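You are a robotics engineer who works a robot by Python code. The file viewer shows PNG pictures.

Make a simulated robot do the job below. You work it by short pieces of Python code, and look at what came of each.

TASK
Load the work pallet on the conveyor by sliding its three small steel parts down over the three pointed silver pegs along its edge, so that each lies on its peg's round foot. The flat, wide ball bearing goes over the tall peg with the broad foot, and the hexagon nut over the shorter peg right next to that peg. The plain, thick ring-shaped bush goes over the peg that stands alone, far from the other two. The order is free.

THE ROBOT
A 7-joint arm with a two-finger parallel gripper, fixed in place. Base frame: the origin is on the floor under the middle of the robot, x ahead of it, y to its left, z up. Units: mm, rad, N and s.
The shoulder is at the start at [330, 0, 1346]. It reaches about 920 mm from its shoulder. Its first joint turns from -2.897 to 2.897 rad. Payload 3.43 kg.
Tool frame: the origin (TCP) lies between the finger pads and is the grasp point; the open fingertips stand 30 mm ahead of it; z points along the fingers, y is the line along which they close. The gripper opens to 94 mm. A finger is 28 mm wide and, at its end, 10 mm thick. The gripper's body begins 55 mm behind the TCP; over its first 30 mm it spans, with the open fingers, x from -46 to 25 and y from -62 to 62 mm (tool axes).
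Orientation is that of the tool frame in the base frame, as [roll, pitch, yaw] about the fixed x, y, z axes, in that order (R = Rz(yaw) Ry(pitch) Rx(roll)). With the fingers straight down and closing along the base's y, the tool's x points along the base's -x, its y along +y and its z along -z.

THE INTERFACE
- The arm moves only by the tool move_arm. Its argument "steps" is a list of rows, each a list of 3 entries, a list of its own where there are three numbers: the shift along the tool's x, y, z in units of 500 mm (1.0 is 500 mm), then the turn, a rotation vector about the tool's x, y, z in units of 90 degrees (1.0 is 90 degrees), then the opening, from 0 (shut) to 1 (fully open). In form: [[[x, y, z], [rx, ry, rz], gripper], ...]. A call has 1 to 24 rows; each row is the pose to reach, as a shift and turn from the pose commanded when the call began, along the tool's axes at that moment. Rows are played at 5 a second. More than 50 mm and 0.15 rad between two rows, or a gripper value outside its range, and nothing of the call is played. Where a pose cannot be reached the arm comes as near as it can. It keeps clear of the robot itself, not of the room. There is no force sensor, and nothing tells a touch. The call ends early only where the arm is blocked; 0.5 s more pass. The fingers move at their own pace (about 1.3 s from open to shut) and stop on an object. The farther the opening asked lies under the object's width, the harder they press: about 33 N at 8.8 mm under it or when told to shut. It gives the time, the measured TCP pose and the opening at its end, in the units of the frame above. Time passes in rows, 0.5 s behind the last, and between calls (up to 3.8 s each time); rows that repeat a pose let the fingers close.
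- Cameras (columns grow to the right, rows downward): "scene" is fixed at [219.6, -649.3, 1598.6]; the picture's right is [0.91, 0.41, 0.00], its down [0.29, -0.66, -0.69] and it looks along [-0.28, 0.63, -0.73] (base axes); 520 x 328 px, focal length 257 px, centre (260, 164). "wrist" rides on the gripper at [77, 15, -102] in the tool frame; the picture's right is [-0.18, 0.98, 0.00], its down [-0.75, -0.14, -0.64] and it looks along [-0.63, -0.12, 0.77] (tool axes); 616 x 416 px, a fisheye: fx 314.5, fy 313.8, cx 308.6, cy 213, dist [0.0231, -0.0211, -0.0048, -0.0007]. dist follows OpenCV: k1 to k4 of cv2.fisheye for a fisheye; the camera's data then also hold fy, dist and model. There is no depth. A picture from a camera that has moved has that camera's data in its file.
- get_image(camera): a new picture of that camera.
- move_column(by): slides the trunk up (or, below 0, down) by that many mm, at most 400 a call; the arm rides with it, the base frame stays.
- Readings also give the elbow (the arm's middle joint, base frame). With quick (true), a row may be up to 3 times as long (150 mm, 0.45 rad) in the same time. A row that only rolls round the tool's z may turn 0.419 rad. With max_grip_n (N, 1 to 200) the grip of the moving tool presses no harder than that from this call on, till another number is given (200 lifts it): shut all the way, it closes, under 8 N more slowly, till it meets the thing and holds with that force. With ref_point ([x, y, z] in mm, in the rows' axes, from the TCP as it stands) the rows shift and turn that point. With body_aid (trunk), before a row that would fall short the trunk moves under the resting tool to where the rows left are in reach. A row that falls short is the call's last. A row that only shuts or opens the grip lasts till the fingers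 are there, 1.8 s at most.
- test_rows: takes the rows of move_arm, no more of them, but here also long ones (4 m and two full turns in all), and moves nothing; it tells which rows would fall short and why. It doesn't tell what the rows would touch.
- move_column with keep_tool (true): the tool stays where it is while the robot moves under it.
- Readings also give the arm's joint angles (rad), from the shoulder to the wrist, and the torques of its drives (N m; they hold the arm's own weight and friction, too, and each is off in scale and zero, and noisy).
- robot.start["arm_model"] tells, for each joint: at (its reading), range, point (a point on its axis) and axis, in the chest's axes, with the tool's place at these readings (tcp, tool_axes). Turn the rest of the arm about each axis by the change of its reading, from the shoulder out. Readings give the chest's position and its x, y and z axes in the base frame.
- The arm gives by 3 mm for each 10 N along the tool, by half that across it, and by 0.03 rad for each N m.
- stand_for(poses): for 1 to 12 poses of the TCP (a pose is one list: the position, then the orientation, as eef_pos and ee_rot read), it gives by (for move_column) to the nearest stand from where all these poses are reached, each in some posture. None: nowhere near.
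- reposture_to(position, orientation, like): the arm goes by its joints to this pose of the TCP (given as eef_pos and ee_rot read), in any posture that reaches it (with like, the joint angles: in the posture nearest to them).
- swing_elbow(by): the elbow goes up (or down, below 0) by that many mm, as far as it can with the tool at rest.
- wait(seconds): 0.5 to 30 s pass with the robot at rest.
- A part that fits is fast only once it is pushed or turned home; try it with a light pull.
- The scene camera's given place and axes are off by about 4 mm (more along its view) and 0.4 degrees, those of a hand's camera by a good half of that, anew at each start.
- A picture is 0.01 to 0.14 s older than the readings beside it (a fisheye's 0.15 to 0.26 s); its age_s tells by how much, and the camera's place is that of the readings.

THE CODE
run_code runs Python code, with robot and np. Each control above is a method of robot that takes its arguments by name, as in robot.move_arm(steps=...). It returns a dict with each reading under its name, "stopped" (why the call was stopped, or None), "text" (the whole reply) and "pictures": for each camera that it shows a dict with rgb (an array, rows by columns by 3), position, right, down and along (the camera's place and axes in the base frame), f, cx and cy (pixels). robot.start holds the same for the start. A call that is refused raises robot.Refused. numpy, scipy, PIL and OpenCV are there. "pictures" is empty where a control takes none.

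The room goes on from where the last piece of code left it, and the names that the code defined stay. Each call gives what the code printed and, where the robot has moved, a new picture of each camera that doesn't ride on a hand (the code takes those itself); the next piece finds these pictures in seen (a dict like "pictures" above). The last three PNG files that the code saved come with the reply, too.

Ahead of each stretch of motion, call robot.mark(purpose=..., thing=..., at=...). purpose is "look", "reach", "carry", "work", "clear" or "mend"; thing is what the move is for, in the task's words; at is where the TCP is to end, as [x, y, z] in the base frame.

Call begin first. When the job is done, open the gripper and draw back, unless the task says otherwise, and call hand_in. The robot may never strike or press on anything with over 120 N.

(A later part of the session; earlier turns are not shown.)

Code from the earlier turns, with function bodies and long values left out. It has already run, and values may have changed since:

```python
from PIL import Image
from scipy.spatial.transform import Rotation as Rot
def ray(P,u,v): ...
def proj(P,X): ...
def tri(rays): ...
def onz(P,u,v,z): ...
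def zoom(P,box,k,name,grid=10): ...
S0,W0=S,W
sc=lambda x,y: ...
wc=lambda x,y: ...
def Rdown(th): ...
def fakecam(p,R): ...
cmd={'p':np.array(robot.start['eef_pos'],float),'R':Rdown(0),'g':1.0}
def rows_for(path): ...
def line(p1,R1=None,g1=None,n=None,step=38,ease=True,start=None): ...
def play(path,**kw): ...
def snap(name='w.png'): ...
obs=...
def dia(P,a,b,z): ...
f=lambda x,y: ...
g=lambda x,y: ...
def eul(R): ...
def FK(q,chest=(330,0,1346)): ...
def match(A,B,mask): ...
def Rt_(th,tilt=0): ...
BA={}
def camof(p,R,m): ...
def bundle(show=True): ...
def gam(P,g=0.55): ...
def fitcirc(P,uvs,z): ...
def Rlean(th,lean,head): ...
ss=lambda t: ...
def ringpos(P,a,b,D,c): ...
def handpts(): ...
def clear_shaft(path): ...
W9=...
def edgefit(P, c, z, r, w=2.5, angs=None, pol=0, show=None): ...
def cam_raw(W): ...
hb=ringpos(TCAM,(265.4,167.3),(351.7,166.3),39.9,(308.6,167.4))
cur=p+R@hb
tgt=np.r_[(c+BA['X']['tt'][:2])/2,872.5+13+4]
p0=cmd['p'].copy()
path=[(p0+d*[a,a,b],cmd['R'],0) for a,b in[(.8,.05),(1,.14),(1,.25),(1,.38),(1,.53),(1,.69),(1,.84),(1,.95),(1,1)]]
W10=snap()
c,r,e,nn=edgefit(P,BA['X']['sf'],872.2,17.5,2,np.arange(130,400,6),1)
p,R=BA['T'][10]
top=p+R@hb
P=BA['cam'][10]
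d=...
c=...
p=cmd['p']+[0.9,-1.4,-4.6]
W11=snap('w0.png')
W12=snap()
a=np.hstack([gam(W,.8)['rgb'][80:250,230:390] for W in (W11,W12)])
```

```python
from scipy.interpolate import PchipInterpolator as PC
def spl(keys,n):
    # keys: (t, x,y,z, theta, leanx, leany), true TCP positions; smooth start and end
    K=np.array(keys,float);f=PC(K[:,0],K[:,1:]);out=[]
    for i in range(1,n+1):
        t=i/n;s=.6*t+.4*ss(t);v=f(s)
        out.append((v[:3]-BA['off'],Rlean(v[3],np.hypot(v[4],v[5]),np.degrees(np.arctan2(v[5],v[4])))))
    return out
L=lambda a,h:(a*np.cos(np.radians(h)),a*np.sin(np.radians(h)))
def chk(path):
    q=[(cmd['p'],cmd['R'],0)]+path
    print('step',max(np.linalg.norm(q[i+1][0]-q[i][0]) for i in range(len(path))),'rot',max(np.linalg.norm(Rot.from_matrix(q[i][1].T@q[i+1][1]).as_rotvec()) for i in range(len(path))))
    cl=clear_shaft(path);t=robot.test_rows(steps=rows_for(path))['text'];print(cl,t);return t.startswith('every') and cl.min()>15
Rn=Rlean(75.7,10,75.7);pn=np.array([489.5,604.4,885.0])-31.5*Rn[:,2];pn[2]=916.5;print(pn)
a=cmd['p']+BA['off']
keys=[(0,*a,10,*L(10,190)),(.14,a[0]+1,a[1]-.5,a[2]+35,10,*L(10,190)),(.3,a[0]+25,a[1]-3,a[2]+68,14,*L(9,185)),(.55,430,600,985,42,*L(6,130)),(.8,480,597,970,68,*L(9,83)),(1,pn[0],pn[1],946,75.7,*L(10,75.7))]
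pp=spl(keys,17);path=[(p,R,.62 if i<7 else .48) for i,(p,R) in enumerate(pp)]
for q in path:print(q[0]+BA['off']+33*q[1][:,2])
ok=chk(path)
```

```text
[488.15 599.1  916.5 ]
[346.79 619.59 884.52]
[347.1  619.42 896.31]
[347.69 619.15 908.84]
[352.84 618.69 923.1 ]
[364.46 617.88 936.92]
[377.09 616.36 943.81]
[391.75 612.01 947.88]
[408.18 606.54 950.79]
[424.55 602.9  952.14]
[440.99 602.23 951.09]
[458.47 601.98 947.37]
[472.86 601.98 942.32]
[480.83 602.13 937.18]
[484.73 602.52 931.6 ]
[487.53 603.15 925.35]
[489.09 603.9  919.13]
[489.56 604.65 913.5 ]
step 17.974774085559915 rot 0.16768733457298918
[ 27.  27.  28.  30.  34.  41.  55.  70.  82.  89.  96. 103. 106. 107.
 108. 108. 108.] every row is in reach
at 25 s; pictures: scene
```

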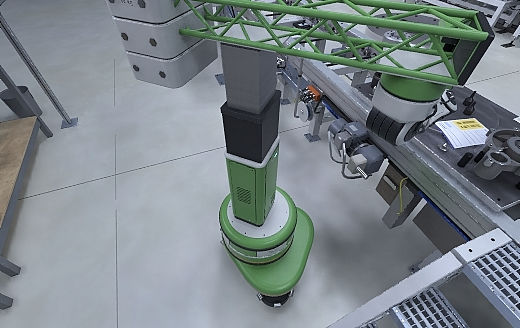

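```python
def spl(keys,v=28,w=.125):
    K=np.array(keys,float);f=PC(K[:,0],K[:,1:])
    def pose(s):
        x=f(s);return x[:3]-BA['off'],Rlean(x[3],np.hypot(x[4],x[5]),np.degrees(np.arctan2(x[5],x[4])))
    s=np.linspace(0,1,301);Q=[pose(x) for x in s]
    c=np.array([max(np.linalg.norm(Q[i+1][0]-Q[i][0])/v,np.linalg.norm(Rot.from_matrix(Q[i][1].T@Q[i+1][1]).as_rotvec())/w) for i in range(300)])+1e-6
    c=np.r_[0,np.cumsum(c)];n=int(np.ceil(c[-1]+1.3))
    wt=np.ones(n);wt[0]=.5;wt[-1]=.4;wt[-2]=min(wt[-2],.8);u=np.cumsum(wt)/wt.sum()*c[-1]
    return [pose(x) for x in np.interp(u,c,s)]
pp=spl(keys);path=[(p,R,.62 if (p+BA['off'])[0]<385 else .48) for p,R in pp]
for q in path:print(q[0]+BA['off']+33*q[1][:,2],q[2])
if chk(path):
    robot.mark(purpose='reach',thing='hexagon nut',at=[float(x) for x in pn])
    play(path);W13=snap()
    print(proj(cam_raw(W13),BA['X']['nut']))
    zoom(gam(W13,.8),(240,90,400,220),7,'a.png')
```

```text
[346.84 619.56 887.21] 0.62
[348.44 619.02 913.34] 0.62
[362.57 618.03 935.2 ] 0.62
[382.39 615.   945.48] 0.48
[395.22 610.82 948.63] 0.48
[406.6  607.03 950.58] 0.48
[417.84 604.   951.79] 0.48
[430.06 602.55 952.14] 0.48
[443.52 602.17 950.69] 0.48
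[457.25 601.99 947.7 ] 0.48
[470.62 601.96 943.29] 0.48
[481.69 602.19 936.15] 0.48
[488.03 603.33 923.77] 0.48
[489.56 604.65 913.5 ] 0.48
step 26.187385290680716 rot 0.11710412908256972
[ 27.  28.  33.  46.  58.  69.  78.  85.  90.  96. 102. 106. 108. 108.] every row is in reach
t: 28.5
eef_pos: [488.2, 599.3, 945.5]
ee_rot: [3.138, 0.176, -1.819]
opening: 45.5
joint angles: [-0.681, 1.311, -1.234, 1.223, -2.019, 1.628, -2.655]
joint torques: [-0.05, 21.62, 8.48, 2.9, 0.92, -0.21, 0.03]
elbow: [588.7, 255.0, 1097.2]
joints allow a turn about the tool's z of: [5.934, -0.349]
trunk travel left (down, up): [-375.0, 235.0]
chest position: [329.3, -1.0, 1181.0]
chest axes: [[1.0, 0.0, -0.0001], [0.0, 1.0, -0.0002], [0.0001, 0.0002, 1.0]]
stopped None cmd [486.38 596.65 942.91]
view 13 campos [ 453.5  512.3 1033.5] tc [  75.97   12.64 -102.88] rot err(deg) [ 0.21  0.3  -0.01]
[[311.18 127.04]]
at 28 s; pictures: scene, w.png, a.png
```

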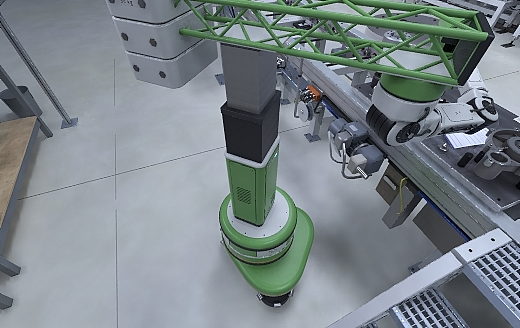

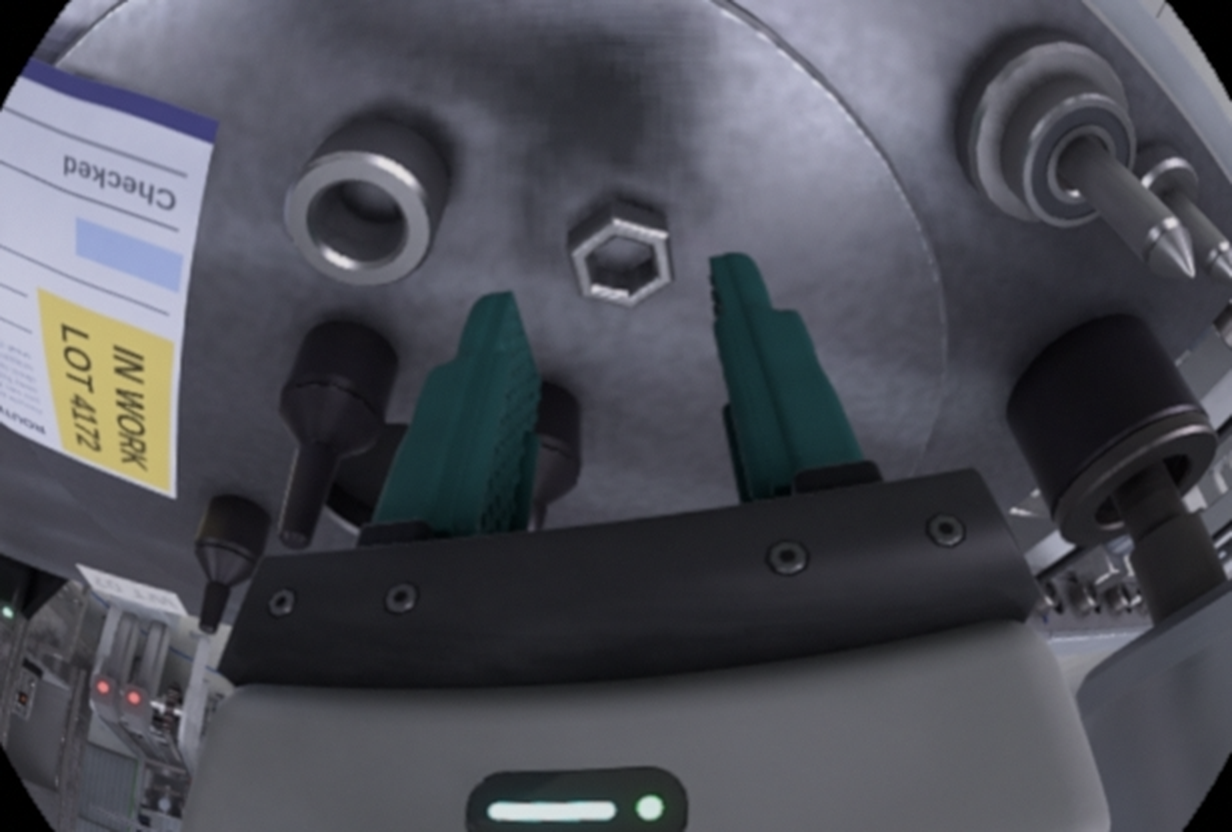

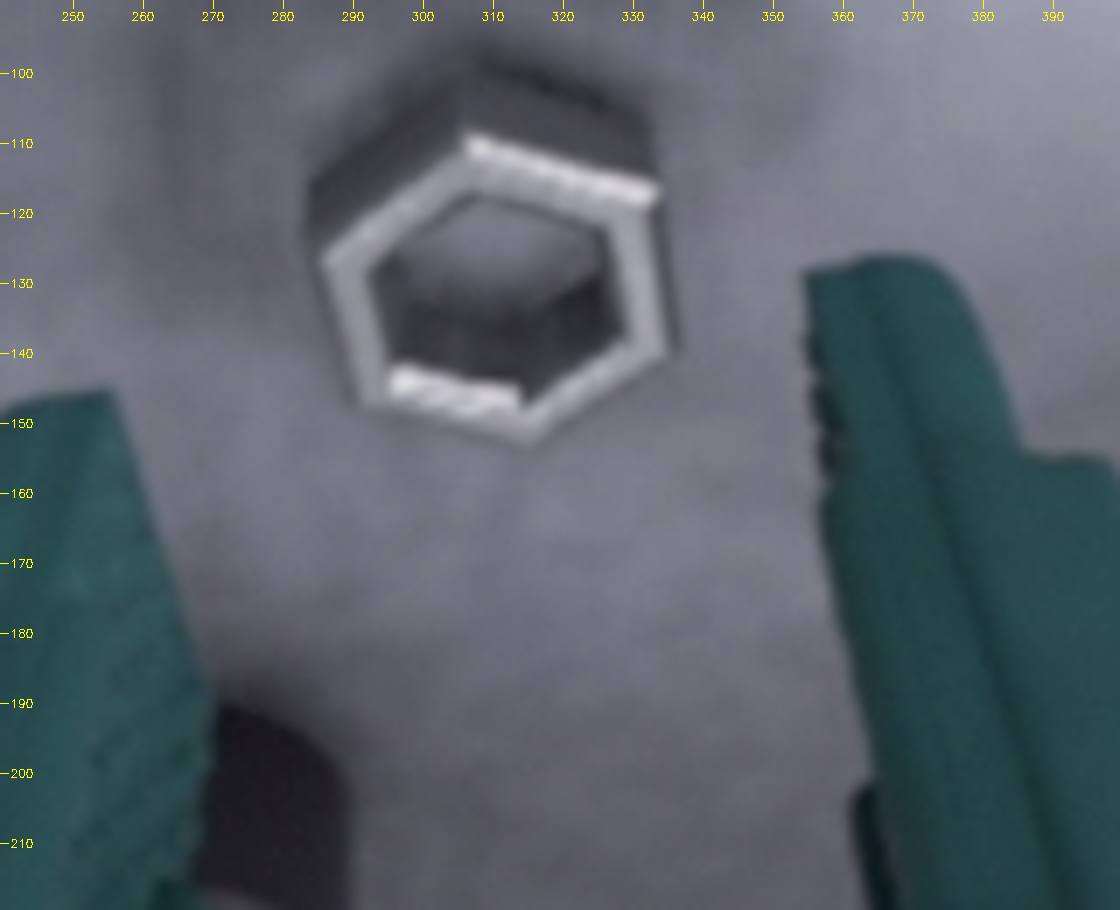

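```python
obs['nut'][13]=(310.7,131.6);obs['bush'][13]=(178.6,111.0);obs['tt'][13]=(595.5,137.3);obs['paperB'][13]=(109,61);obs['paperC'][13]=(87.3,248.3);obs['pD'][13]=(104.5,313);W13['usecmd']=True
for k in (1,5,9):obs['tf'].pop(k,None)
obs['tf'][1]=(372.4,61.4);obs['sf']={0:obs['sf'][0],1:(442.8,62.8)}
bundle()
zoom(gam(W13,.8),(465,5,616,150),7,'a.png')
zoom(gam(W13,.8),(130,45,240,155),8,'b.png')
b=onz(S0,486,171,864);o,d=ray(S0,498.5,157);s=(b[:2]-o[:2])@d[:2]/(d[:2]@d[:2]);print('casting base',b,'top',o+d*s)
b=onz(S0,461.5,163.5,864);o,d=ray(S0,469,154);s=(b[:2]-o[:2])@d[:2]/(d[:2]@d[:2]);print('post base',b,'top',o+d*s)
print([onz(S0,497,132,z) for z in (950,1000)],[onz(S0,488,140,z) for z in (950,1000)])
```

```text
cost 37.97000682873993 344 mount [ 0.2  -1.63 -0.33] [-0.13 -0.17 -0.11] [13.55  1.53] off [1.91 2.46 3.06]
0 [ 191.67  351.45 1139.67] [0.67 0.35 0.47] [ 0.01 -0.   -0.01]
1 [ 402.74  593.13 1062.42] [2.74 3.13 2.42] [-0.01  0.21 -0.02]
2 [465.81 669.66 978.94] [0.81 2.66 3.94] [ 0.27 -0.11 -0.11]
3 [465.35 671.18 980.44] [0.35 4.18 5.44] [ 0.13 -0.04 -0.11]
4 [465.78 670.68 933.85] [2.08 2.26 2.02] [ 0.09 -0.12 -0.06]
5 [522.25 688.06 987.02] [1.42 2.46 2.35] [-0.01 -0.02  0.01]
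6 [522.52 688.55 935.57] [1.68 2.95 2.89] [-0.12 -0.06 -0.06]
7 [534.96 689.17 915.14] [1.92 2.29 4.78] [ 0.1   0.16 -0.05]
9 [353.54 620.19 990.98] [2.67 1.52 2.44] [ 0.1  -0.06 -0.24]
10 [351.21 622.72 911.18] [1.53 3.13 3.08] [ 0.1  -0.03 -0.25]
13 [489.02 598.25 946.  ] [2.64 1.6  3.09] [ 0.2   0.29 -0.03]
brg [467.24 668.38 893.9 ] [0.79 0.81 2.02]
nut [488.64 604.44 891.4 ] [0.56 0.51 1.1 ]
bush [538.21 554.77 902.04] [0.78 0.56 1.12]
tf [347.22 619.77 872.98] [0.7  0.83 1.87]
tt [347.15 620.11 944.51] [0.54 0.43 0.81]
sf [290.5  660.81 873.08] [0.74 0.98 1.72]
st [290.7  660.68 922.05] [0.62 0.51 0.92]
hole [218.75 714.12 864.64] [0.88 0.74 1.05]
paperB [565.4  512.72 882.  ] [1.3  0.71 1.73]
paperC [746.24 625.19 881.92] [3.04 1.11 1.83]
brg2 [532.99 694.99 893.29] [0.6  1.44 4.02]
pC [601.69 774.91 957.01] [1.41 0.71 1.75]
pD [717.04 652.03 944.88] [1.05 0.66 0.85]
paper z 882.6709818547284
casting base [745.57 304.96 864.  ] top [743.9  305.88 938.41]
post base [663.08 311.88 864.  ] top [662.31 312.23 915.7 ]
[array([754.16, 450.18, 950.  ]), array([ 712.95,  365.42, 1000.  ])] [array([714.45, 380.44, 950.  ]), array([ 676.3 ,  301.06, 1000.  ])]
at 28 s; pictures: a.png, b.png
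```

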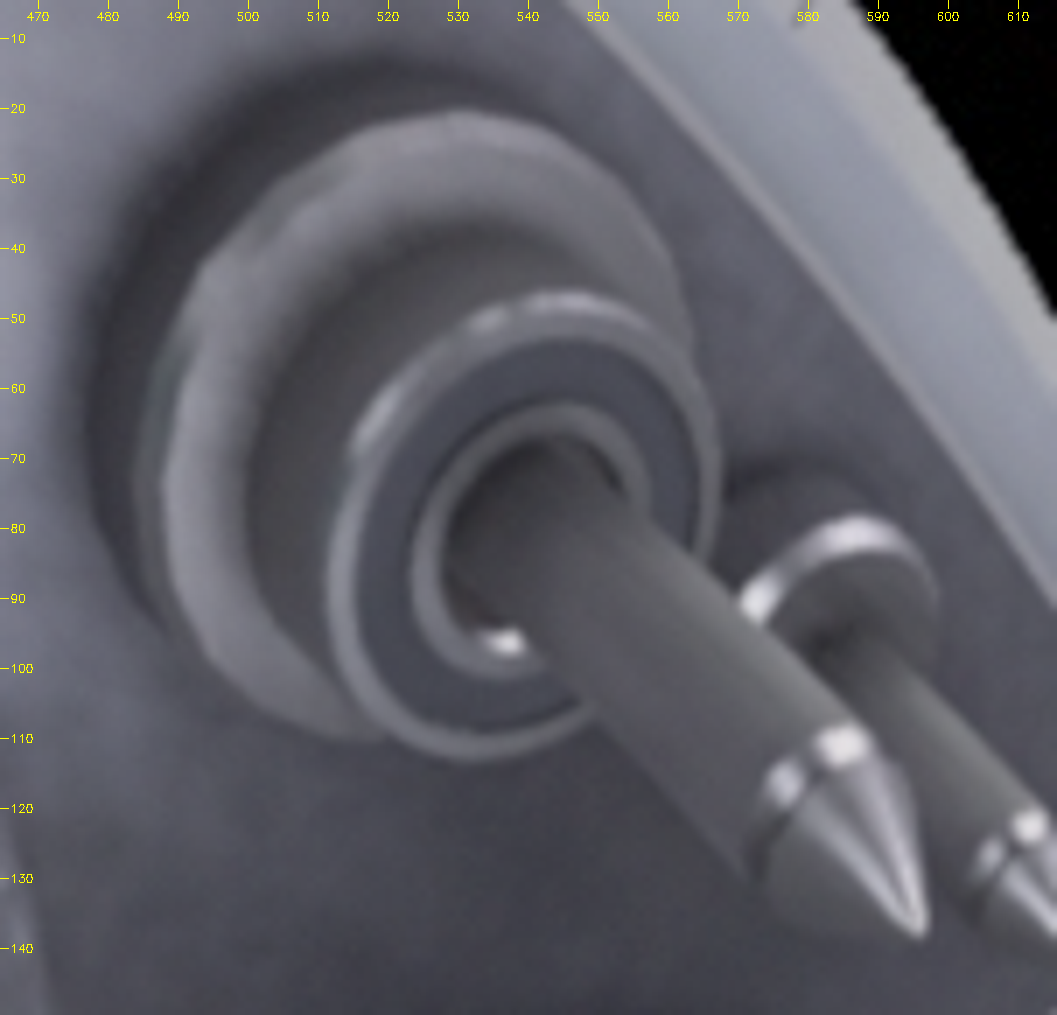

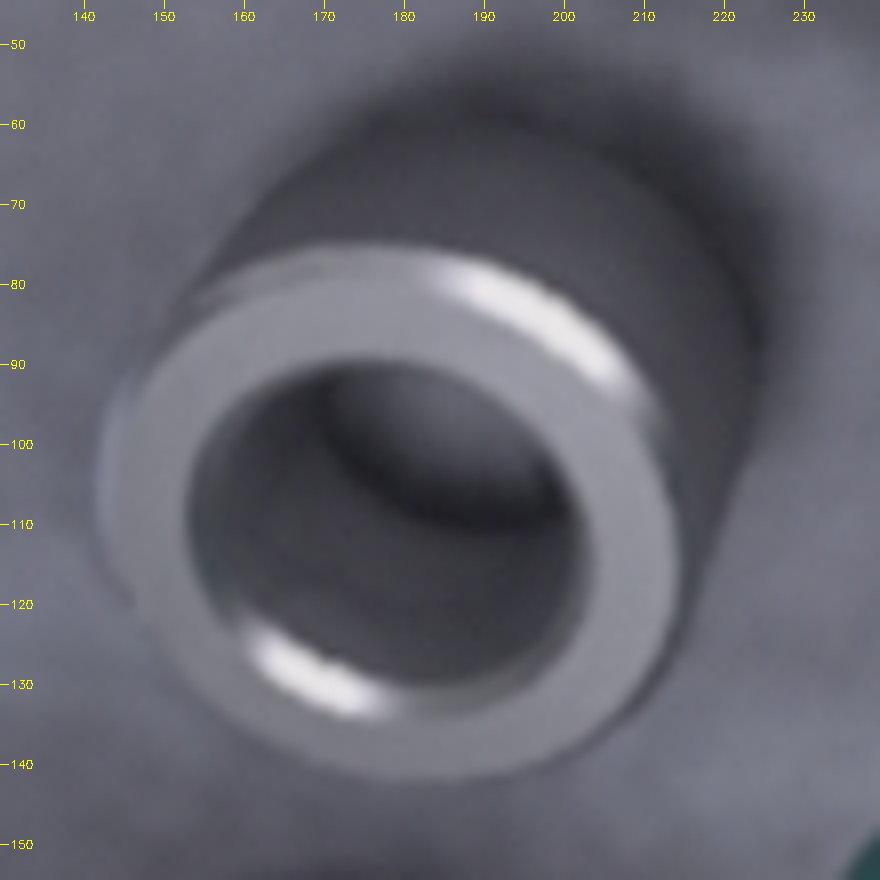

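```python
p,R=BA['T'][13]
pn=np.r_[BA['X']['nut'][:2],886.5]-30*Rn[:,2];pn[2]=916.7;d=pn-p;print(pn,d)
p0=cmd['p'].copy()
path=[(p0+d*[a,a,b],Rn,.48) for a,b in[(.7,.3),(1,.72),(1,.94),(1,1)]]
path+=[(path[-1][0],Rn,0)]
play(path);W14=snap()
zoom(gam(W14,.8),(240,100,400,230),7,'a.png')
print('bearing top on peg',[onz(BA['cam'][13],540.5,81.5,z) for z in(886,888,890)])
```

```text
[487.35 599.39 916.7 ] [ -1.67   1.14 -29.3 ]
t: 31.0
eef_pos: [485.9, 599.8, 916.4]
ee_rot: [3.137, 0.175, -1.822]
opening: 26.5
joint angles: [-0.682, 1.276, -1.265, 1.208, -2.039, 1.581, -2.656]
joint torques: [-0.87, 21.93, 8.76, 3.06, 1.02, -0.11, 0.1]
elbow: [584.4, 253.1, 1085.0]
joints allow a turn about the tool's z of: [5.934, -0.349]
trunk travel left (down, up): [-375.0, 235.0]
chest position: [329.4, -1.0, 1180.9]
chest axes: [[1.0, 0.0, -0.0002], [0.0, 1.0, -0.0002], [0.0002, 0.0002, 1.0]]
stopped None cmd [484.71 597.79 913.61]
view 14 campos [ 450.6  513.3 1005.2] tc [  75.8    12.83 -103.46] rot err(deg) [ 0.03  0.19 -0.19]
bearing top on peg [array([344.17, 624.37, 886.  ]), array([345.64, 622.83, 888.  ]), array([347.12, 621.29, 890.  ])]
at 31 s; pictures: scene, w.png, a.png
```

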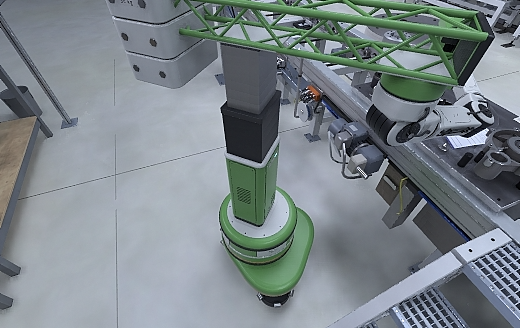

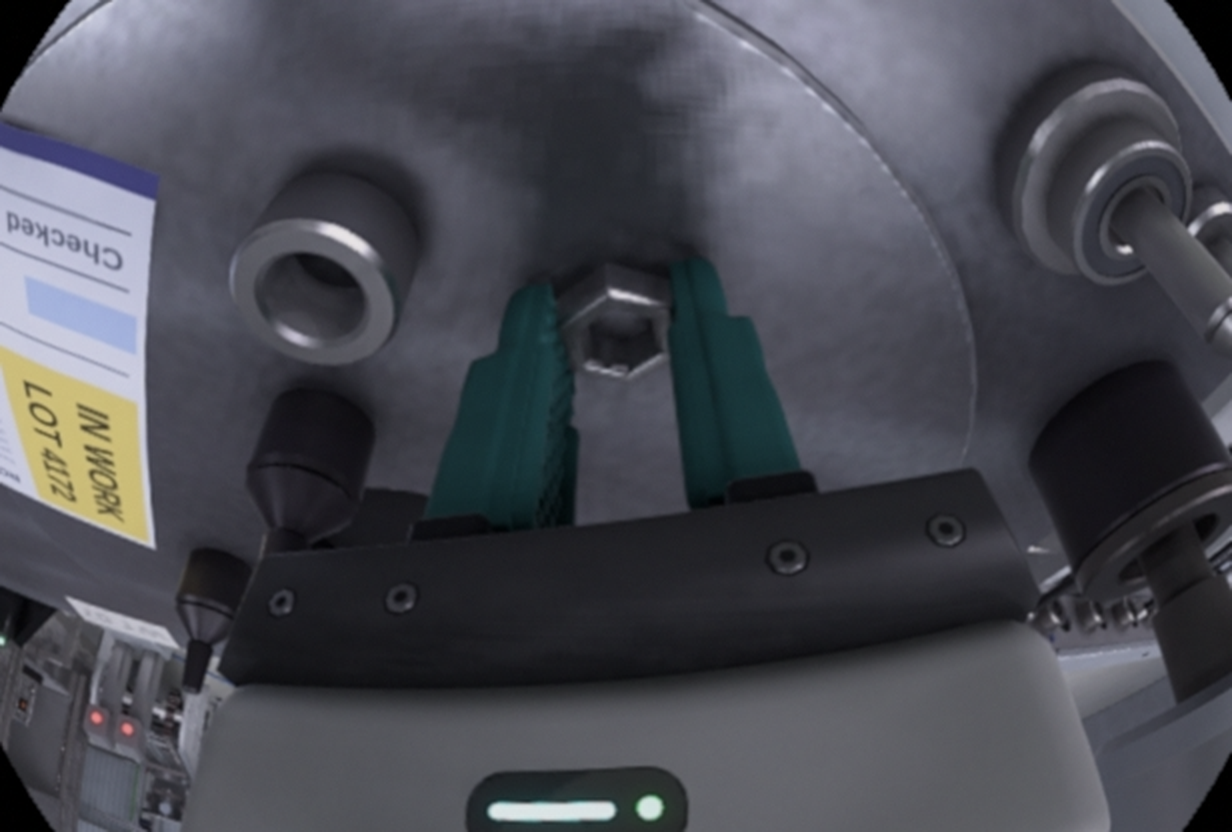

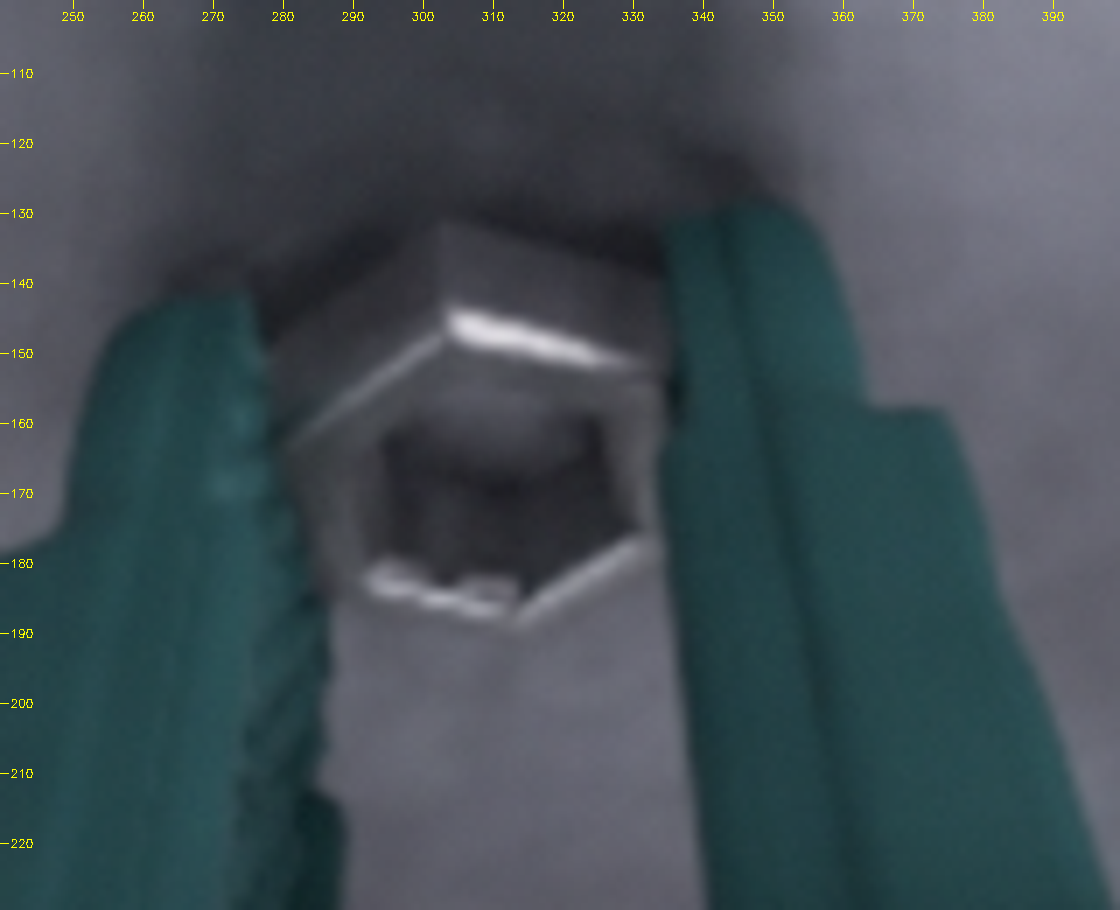

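```python
obs['bush'][14]=(156.2,147.5);obs['paperB'][14]=(79.5,88.5);obs['paperC'][14]=(77.7,273.8);obs['pD'][14]=(95.5,343.5);W14['usecmd']=True
bundle(False)
p,R=BA['T'][14];nt=onz(BA['cam'][14],308.7,168.4,BA['X']['nut'][2]);hn=R.T@(nt-p);print(p,nt,hn,BA['X']['nut'])
st=BA['X']['st'];e=np.r_[st[:2],948]-Rn@hn;a=cmd['p']+BA['off'];print(e)
l=L(10,75.7)
keys=[(0,*a,75.7,*l),(.12,a[0]-3,a[1],a[2]+32,75.7,*l),(.32,a[0]-50,a[1]+9,990,75.7,*l),(.55,365,628,998,75.7,*l),(.8,e[0]+9,e[1]-3,994,75.7,*l),(.9,e[0]+.5,e[1]-.2,984,75.7,*l),(1,*e,75.7,*l)]
path=[(p,R,0) for p,R in spl(keys,v=26)]
for q in path:print(q[0]+BA['off']+q[1]@hn)
if chk(path):
    robot.mark(purpose='carry',thing='hexagon nut',at=[float(e[0]),float(e[1]),912.0])
    play(path);W15=snap()
    print(proj(cam_raw(W15),[st,BA['X']['sf'],BA['X']['tt']]))
    zoom(gam(W15,.8),(240,50,400,210),7,'a.png')
```

```text
[487.21 599.7  916.34] [489.18 605.19 891.72] [-1.46 -0.63 25.24] [488.47 604.49 891.72]
[288.68 655.23 972.61]
[488.25 605.7  904.65]
[484.01 605.88 929.4 ]
[468.33 608.67 948.7 ]
[447.61 612.83 962.3 ]
[423.79 618.12 968.31]
[399.56 624.25 971.56]
[375.34 631.   973.25]
[351.33 638.66 973.21]
[327.65 647.28 972.33]
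[304.16 656.14 970.25]
[291.11 660.56 958.07]
[290.72 660.72 948.  ]
step 25.207512883299497 rot 0.0
[106. 103.  90.  74.  57.  42.  30.  23.  20.  18.  17.  17.] every row is in reach
t: 33.8
eef_pos: [287.7, 655.3, 972.8]
ee_rot: [3.137, 0.175, -1.822]
opening: 26.5
joint angles: [-1.117, 1.408, -1.234, 1.011, -2.009, 1.63, -2.409]
joint torques: [0.17, 23.69, 8.06, 2.92, 1.06, -0.05, 0.07]
elbow: [461.0, 345.4, 1128.5]
joints allow a turn about the tool's z of: [5.76, -0.524]
trunk travel left (down, up): [-375.0, 235.0]
chest position: [330.0, 0.1, 1178.8]
chest axes: [[1.0, 0.0, -0.0001], [0.0, 1.0, -0.0002], [0.0001, 0.0002, 1.0]]
stopped None cmd [286.69 652.81 969.55]
view 15 campos [ 250.5  567.7 1059.6] tc [  77.56   14.51 -101.8 ] rot err(deg) [ 0.06  0.14 -0.08]
[[306.16 138.52]
 [304.27  95.4 ]
 [166.33 151.5 ]]
at 34 s; pictures: scene, w.png, a.png
```

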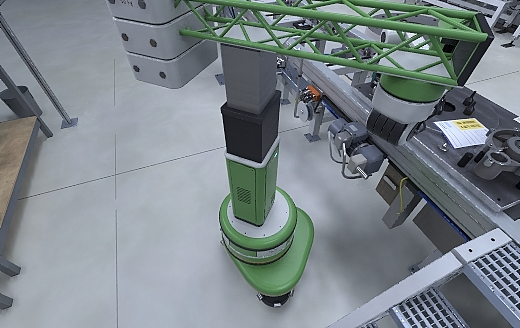

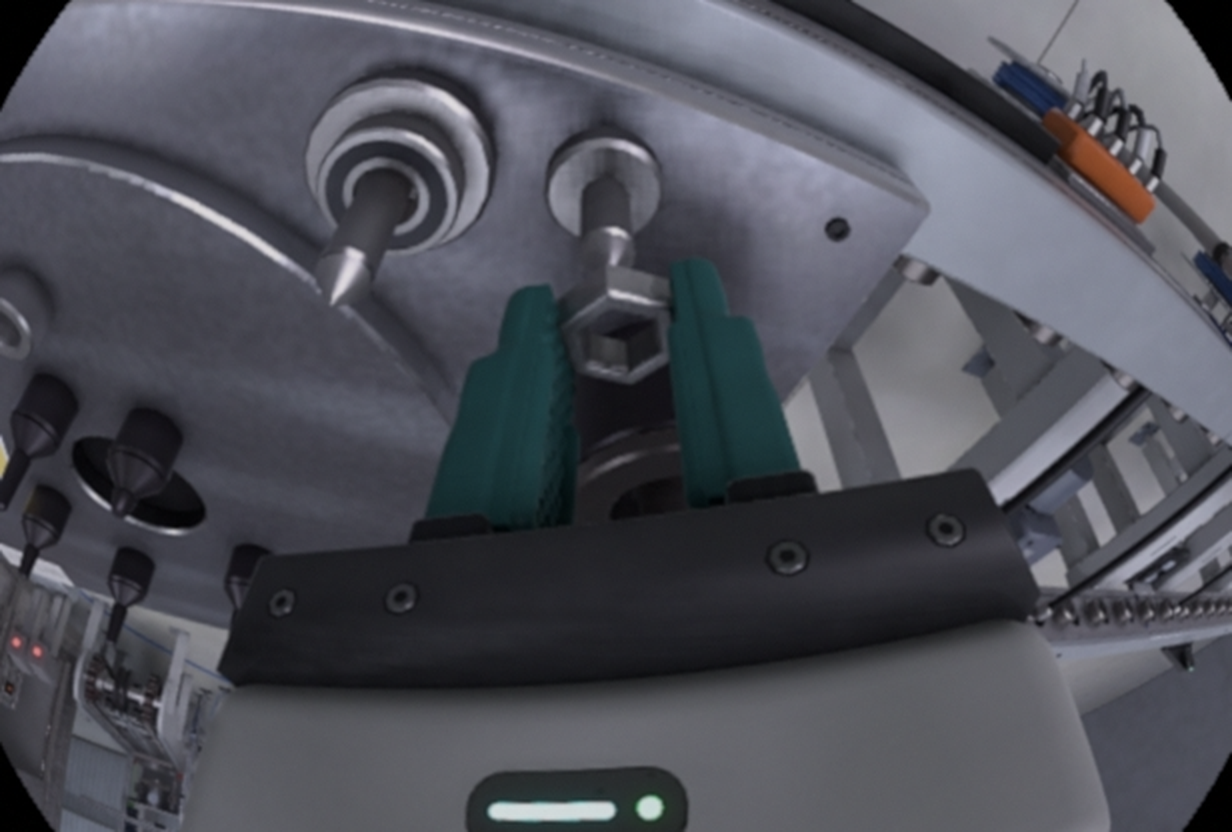

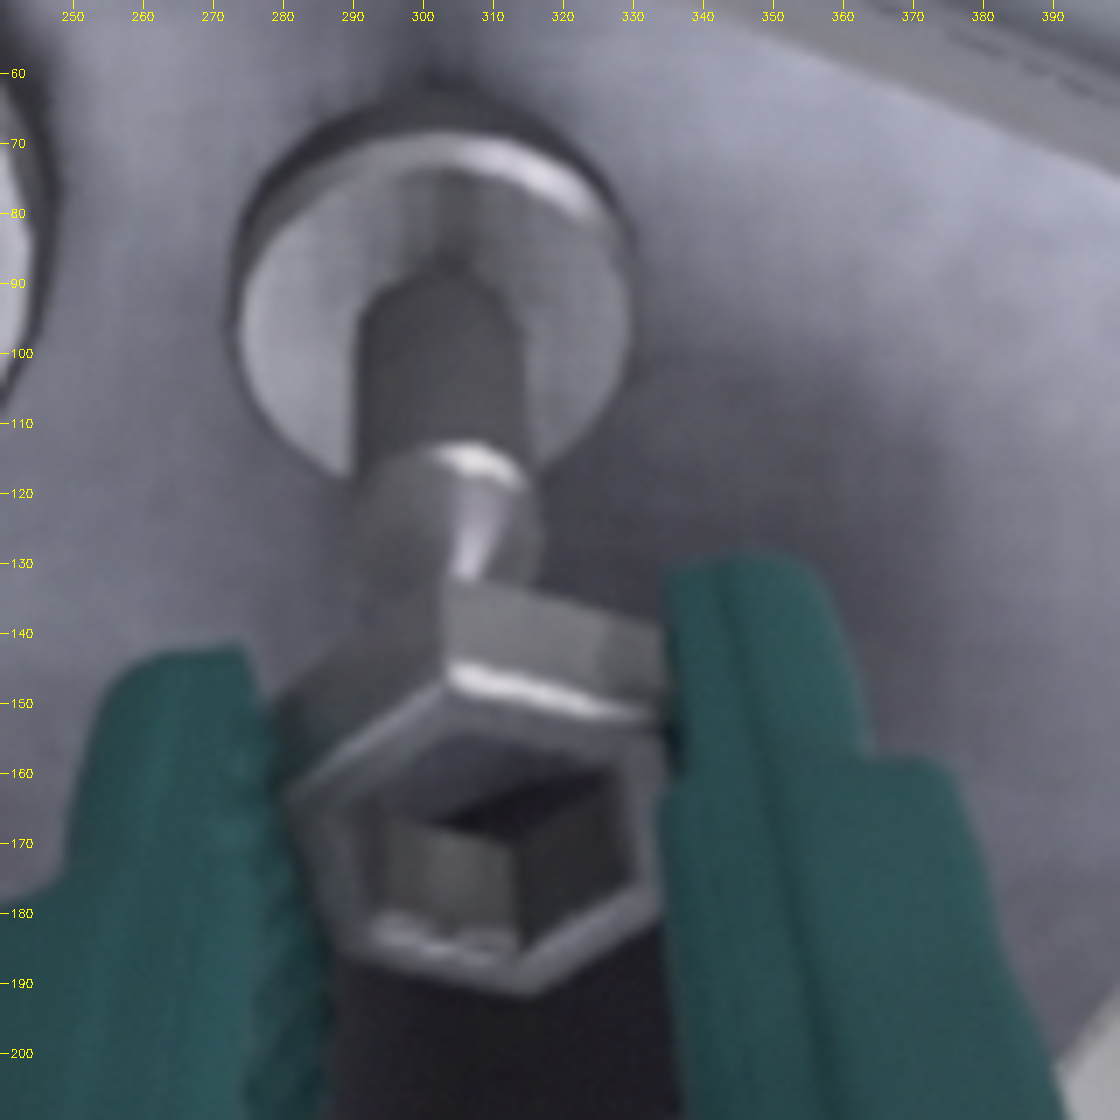

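```python
zoom(gam(W15,.8),(140,25,260,165),7,'a.png')
obs['sf'][15]=(302.3,98.4);obs['tt'][15]=(166.5,152.0);obs['hole'][15]=(418.3,114.3);W15['usecmd']=True
obs['sf'][10]=(393.3,47.8)
bundle()
p,R=BA['T'][14];nt=onz(BA['cam'][14],309.4,170.2,BA['X']['nut'][2]);hn=R.T@(nt-p);print(nt,hn)
p,R=BA['T'][15];cur=p+R@hn;print('nut top',cur)
P=BA['cam'][15]
# peg axis from its two outlines, in this very picture
print('axis px',proj(P,[np.r_[BA['X']['st'][:2],z] for z in (875,890,905,922)]))
print('nut axis px',proj(P,[np.r_[cur[:2],z] for z in (875,890,905,922)]))
```

```text
cost 48.4682350835886 384 mount [ 0.43 -1.63 -0.44] [-0.18 -0.24 -0.05] [13.55  1.63] off [1.91 2.37 3.04]
0 [ 191.62  351.73 1139.55] [0.62 0.63 0.35] [ 0.01 -0.   -0.01]
1 [ 402.89  593.36 1062.16] [2.89 3.36 2.16] [-0.    0.21 -0.04]
2 [465.87 669.73 978.99] [0.87 2.73 3.99] [ 0.27 -0.11 -0.1 ]
3 [465.38 671.18 980.67] [0.38 4.18 5.67] [ 0.12 -0.05 -0.11]
4 [465.81 670.83 934.  ] [2.11 2.41 2.18] [ 0.1  -0.13 -0.07]
5 [522.17 687.95 987.09] [1.34 2.35 2.41] [-0.01 -0.02  0.01]
6 [522.49 688.41 935.64] [1.66 2.81 2.97] [-0.12 -0.06 -0.06]
7 [534.97 689.02 915.21] [1.93 2.13 4.85] [ 0.1   0.16 -0.05]
9 [353.74 620.28 990.99] [2.88 1.61 2.45] [ 0.1  -0.06 -0.25]
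10 [351.56 622.96 910.98] [1.87 3.38 2.88] [ 0.1  -0.04 -0.26]
13 [488.99 598.58 946.03] [2.61 1.93 3.12] [ 0.22  0.27 -0.02]
14 [487.21 599.8  916.39] [2.5  2.   2.78] [ 0.01  0.22 -0.21]
15 [287.25 654.4  972.85] [0.56 1.59 3.3 ] [ 0.05  0.16 -0.08]
brg [466.93 668.12 895.24] [0.76 0.79 1.92]
nut [488.46 604.55 891.86] [0.52 0.48 0.99]
bush [537.94 554.87 902.26] [0.7  0.51 0.96]
tf [347.38 619.97 873.9 ] [0.65 0.82 1.81]
tt [347.16 620.36 944.8 ] [0.47 0.4  0.72]
sf [291.17 661.29 874.83] [0.55 0.62 1.36]
st [290.99 660.87 922.45] [0.54 0.48 0.85]
hole [219.32 714.3  864.97] [0.72 0.69 0.93]
paperB [564.65 513.07 882.95] [1.2  0.61 1.49]
paperC [744.2  624.96 883.13] [2.61 1.05 1.43]
brg2 [533.02 694.79 893.33] [0.59 1.44 4.01]
pC [601.68 774.77 957.34] [1.4  0.68 1.71]
pD [716.94 651.75 945.4 ] [0.95 0.61 0.76]
paper z 883.2152473328698
[489.33 606.47 891.86] [-2.64 -0.48 25.37]
nut top [289.38 661.09 948.32]
axis px [[302.55  97.14]
 [303.11 108.62]
 [303.73 121.67]
 [304.56 138.72]]
nut axis px [[304.92  96.47]
 [305.61 107.92]
 [306.4  120.94]
 [307.42 137.96]]
at 34 s; pictures: a.png
```

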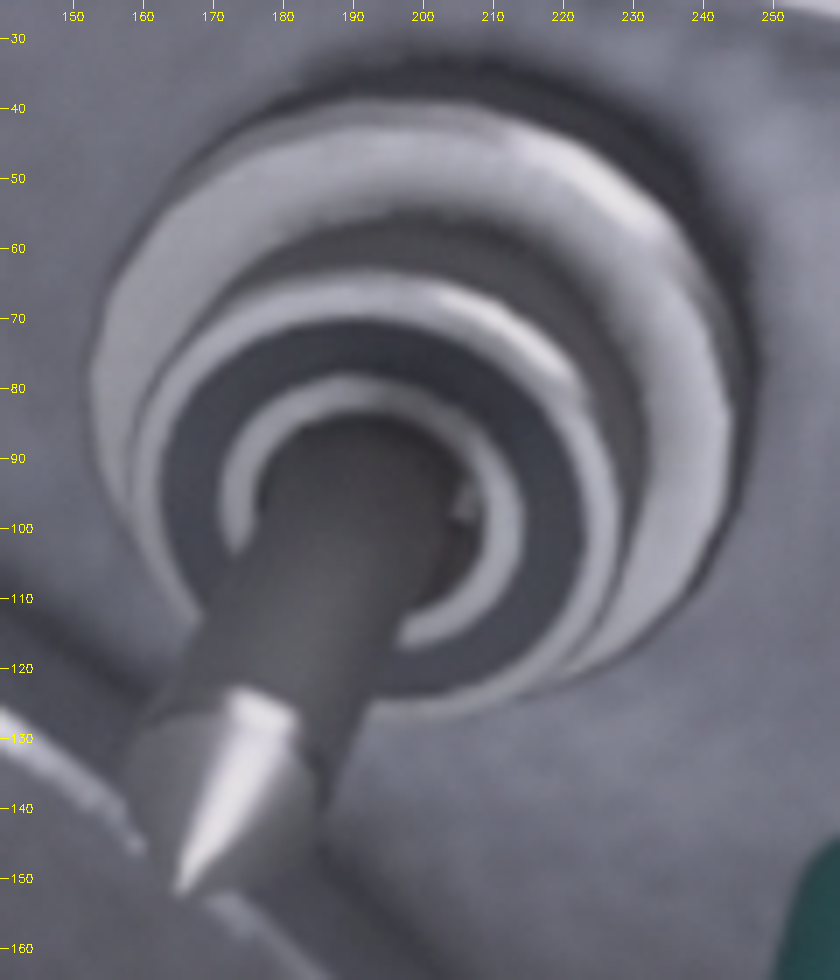

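```python
d=np.r_[np.array([291.0,661.0])-cur[:2],914.5-BA['T'][15][0][2]];d[0]-=0.2;print(d)
p0=cmd['p'].copy()
path=[(p0+d*[a,a,b],Rn,0) for a,b in[(.9,.08),(1,.2),(1,.33),(1,.46),(1,.61),(1,.77),(1,.91),(1,1)]]
print(clear_shaft(path))
play(path);W16=snap()
zoom(gam(W16,.8),(240,90,400,250),7,'a.png')
```

```text
[  1.42  -0.09 -58.35]
[17. 16. 16. 16. 16. 16. 16. 17.]
t: 35.8
eef_pos: [288.9, 653.8, 913.1]
ee_rot: [3.138, 0.174, -1.819]
opening: 26.5
joint angles: [-1.112, 1.323, -1.26, 0.998, -2.061, 1.555, -2.419]
joint torques: [-0.63, 22.78, 7.94, 3.16, 0.96, -0.21, 0.13]
elbow: [456.9, 339.3, 1098.2]
joints allow a turn about the tool's z of: [5.76, -0.524]
trunk travel left (down, up): [-375.0, 235.0]
chest position: [329.9, -0.2, 1176.8]
chest axes: [[1.0, 0.0, -0.0001], [0.0, 1.0, -0.0002], [0.0001, 0.0002, 1.0]]
stopped None cmd [288.11 652.72 911.2 ]
view 16 campos [ 253.4  568.4 1000.7] tc [  75.03   13.4  -102.07] rot err(deg) [ 0.04  0.26 -0.2 ]
at 36 s; pictures: scene, w.png, a.png
```

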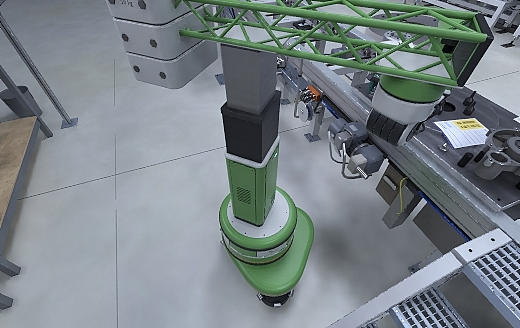

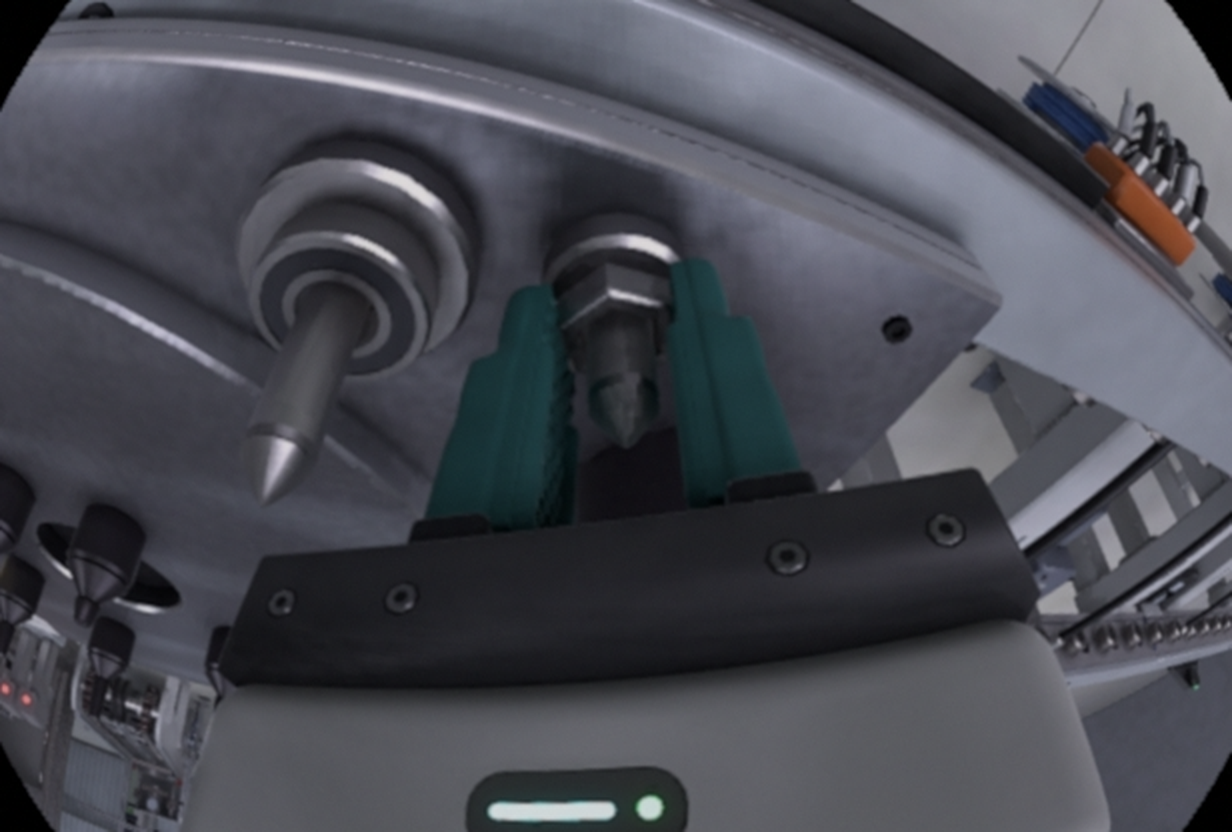

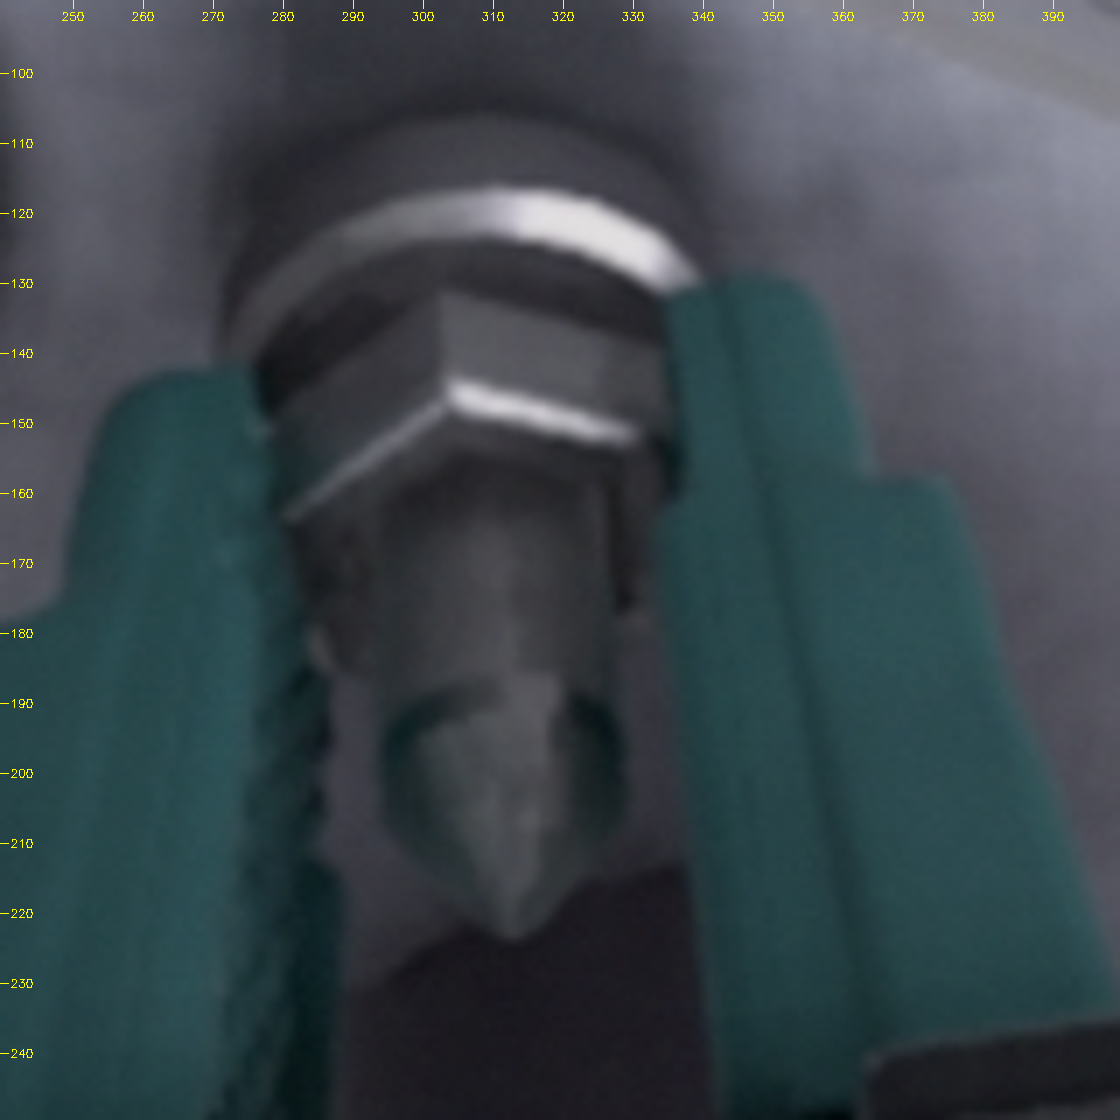

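```python
obs['st'][16]=(312.8,222.8);obs['tt'][16]=(132.7,251.5);obs['hole'][16]=(448.2,164.2);obs['tt'][15]=(165.3,151.8);W16['usecmd']=True
bundle(False);C=BA['cam']
p,R=BA['T'][16];print(p,'nut top',p+R@hn,BA['X']['st'])
print('foot front edge',tri([ray(C[15],303,73),ray(C[16],309,123.3)]))
ax=BA['X']['st'][:2]
for z in(872,874,876,878):
    print(z,[np.round(np.linalg.norm(onz(C[k],*uv,z)[:2]-ax),2) for k,uv in[(15,(303,73)),(15,(274.3,97)),(15,(329.3,95)),(16,(309,123.3)),(16,(285,131)),(16,(330,128.5)),(10,(353.5,46)),(10,(388,9.5)),(10,(393,85))]])
top=onz(C[16],303.3,144.3,(p+R@hn)[2]);o,d=ray(C[16],302.7,131);s=(top[:2]-o[:2])@d[:2]/(d[:2]@d[:2]);print('nut bottom',o+d*s)
print('bush r',dia(C[13],(143,108),(214.5,114),902.2),dia(C[13],(152.8,108),(203.7,114),902.2))
print('lone foot',[onz(C[1],39.1,76.4,z) for z in(872,875,878)],[onz(C[1],27.8,83.7,z) for z in(900,905,910,922)])
```

```text
[289.48 654.16 914.73] nut top [291.59 660.83 890.2 ] [291.22 660.76 922.62]
foot front edge (array([282.84, 643.54, 878.56]), [0.44, 0.44])
872 [np.float64(16.25), np.float64(18.31), np.float64(18.37), np.float64(14.76), np.float64(15.77), np.float64(15.68), np.float64(17.77), np.float64(18.82), np.float64(18.47)]
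874 [np.float64(17.15), np.float64(18.12), np.float64(18.16), np.float64(16.08), np.float64(16.65), np.float64(16.55), np.float64(17.99), np.float64(18.62), np.float64(18.2)]
876 [np.float64(18.06), np.float64(18.0), np.float64(18.01), np.float64(17.41), np.float64(17.6), np.float64(17.49), np.float64(18.21), np.float64(18.42), np.float64(17.93)]
878 [np.float64(18.97), np.float64(17.94), np.float64(17.94), np.float64(18.73), np.float64(18.61), np.float64(18.49), np.float64(18.43), np.float64(18.24), np.float64(17.68)]
nut bottom [287.47 645.35 879.74]
bush r 37.65809157211269 26.753740689388348
lone foot [array([614.33, 357.18, 872.  ]), array([611.66, 358.98, 875.  ]), array([608.98, 360.78, 878.  ])] [array([609.07, 361.46, 900.  ]), array([604.24, 364.7 , 905.  ]), array([599.42, 367.94, 910.  ]), array([587.83, 375.71, 922.  ])]
at 36 s; pictures: none, as the robot has not moved
```

```python
p=cmd['p']+[0,0,-3.0]
play([(p,Rn,0),(p,Rn,0)])
W17=snap('w0.png')
robot.mark(purpose='clear',thing='hexagon nut',at=[float(x) for x in p+BA['off']])
play([(p,Rn,.43)])
W18=snap()
a=np.hstack([gam(W,.7)['rgb'][80:250,230:390] for W in (W17,W18)])
Image.fromarray(a).resize((1600,850),Image.BICUBIC).save('a.png')
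zoom(gam(W9,.8),(0,220,160,416),5,'w0.png')
for z in(700,800,900):print(z,onz(S0,498,228,z),onz(S0,456,249,z))
```

```text
t: 36.3
eef_pos: [289.0, 654.0, 911.9]
ee_rot: [3.14, 0.174, -1.822]
opening: 26.5
joint angles: [-1.112, 1.321, -1.262, 0.997, -2.063, 1.552, -2.421]
joint torques: [-1.07, 22.12, 6.82, 2.2, 0.86, -0.26, 0.0]
elbow: [456.9, 339.3, 1098.2]
joints allow a turn about the tool's z of: [5.76, -0.524]
trunk travel left (down, up): [-375.0, 235.0]
chest position: [329.9, -0.3, 1176.9]
chest axes: [[1.0, 0.0, -0.0001], [0.0, 1.0, -0.0001], [0.0001, 0.0001, 1.0]]
stopped None cmd [288.11 652.72 908.2 ]
view 17 campos [252.5 567.9 999.5] tc [  75.88   14.28 -102.26] rot err(deg) [ 0.05  0.22 -0.11]
t: 37.3
eef_pos: [289.6, 655.2, 911.2]
ee_rot: [3.138, 0.175, -1.821]
opening: 41.0
joint angles: [-1.114, 1.319, -1.262, 0.995, -2.063, 1.55, -2.421]
joint torques: [-0.19, 22.54, 8.02, 3.36, 1.01, -0.09, 0.05]
elbow: [460.0, 339.0, 1098.3]
joints allow a turn about the tool's z of: [5.76, -0.524]
trunk travel left (down, up): [-375.0, 235.0]
chest position: [329.9, -0.2, 1176.8]
chest axes: [[1.0, 0.0, -0.0001], [0.0, 1.0, -0.0002], [0.0001, 0.0002, 1.0]]
stopped None cmd [288.11 652.72 908.2 ]
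view 18 campos [253.4 568.  997.6] tc [  77.11   13.82 -101.19] rot err(deg) [ 0.04  0.3  -0.11]
700 [861.63 191.07 700.  ] [705.61  28.04 700.  ]
800 [790.18  97.55 800.  ] [651.52 -47.34 800.  ]
900 [718.74   4.03 900.  ] [ 597.44 -122.71  900.  ]
at 37 s; pictures: scene, w.png, a.png, w0.png
```

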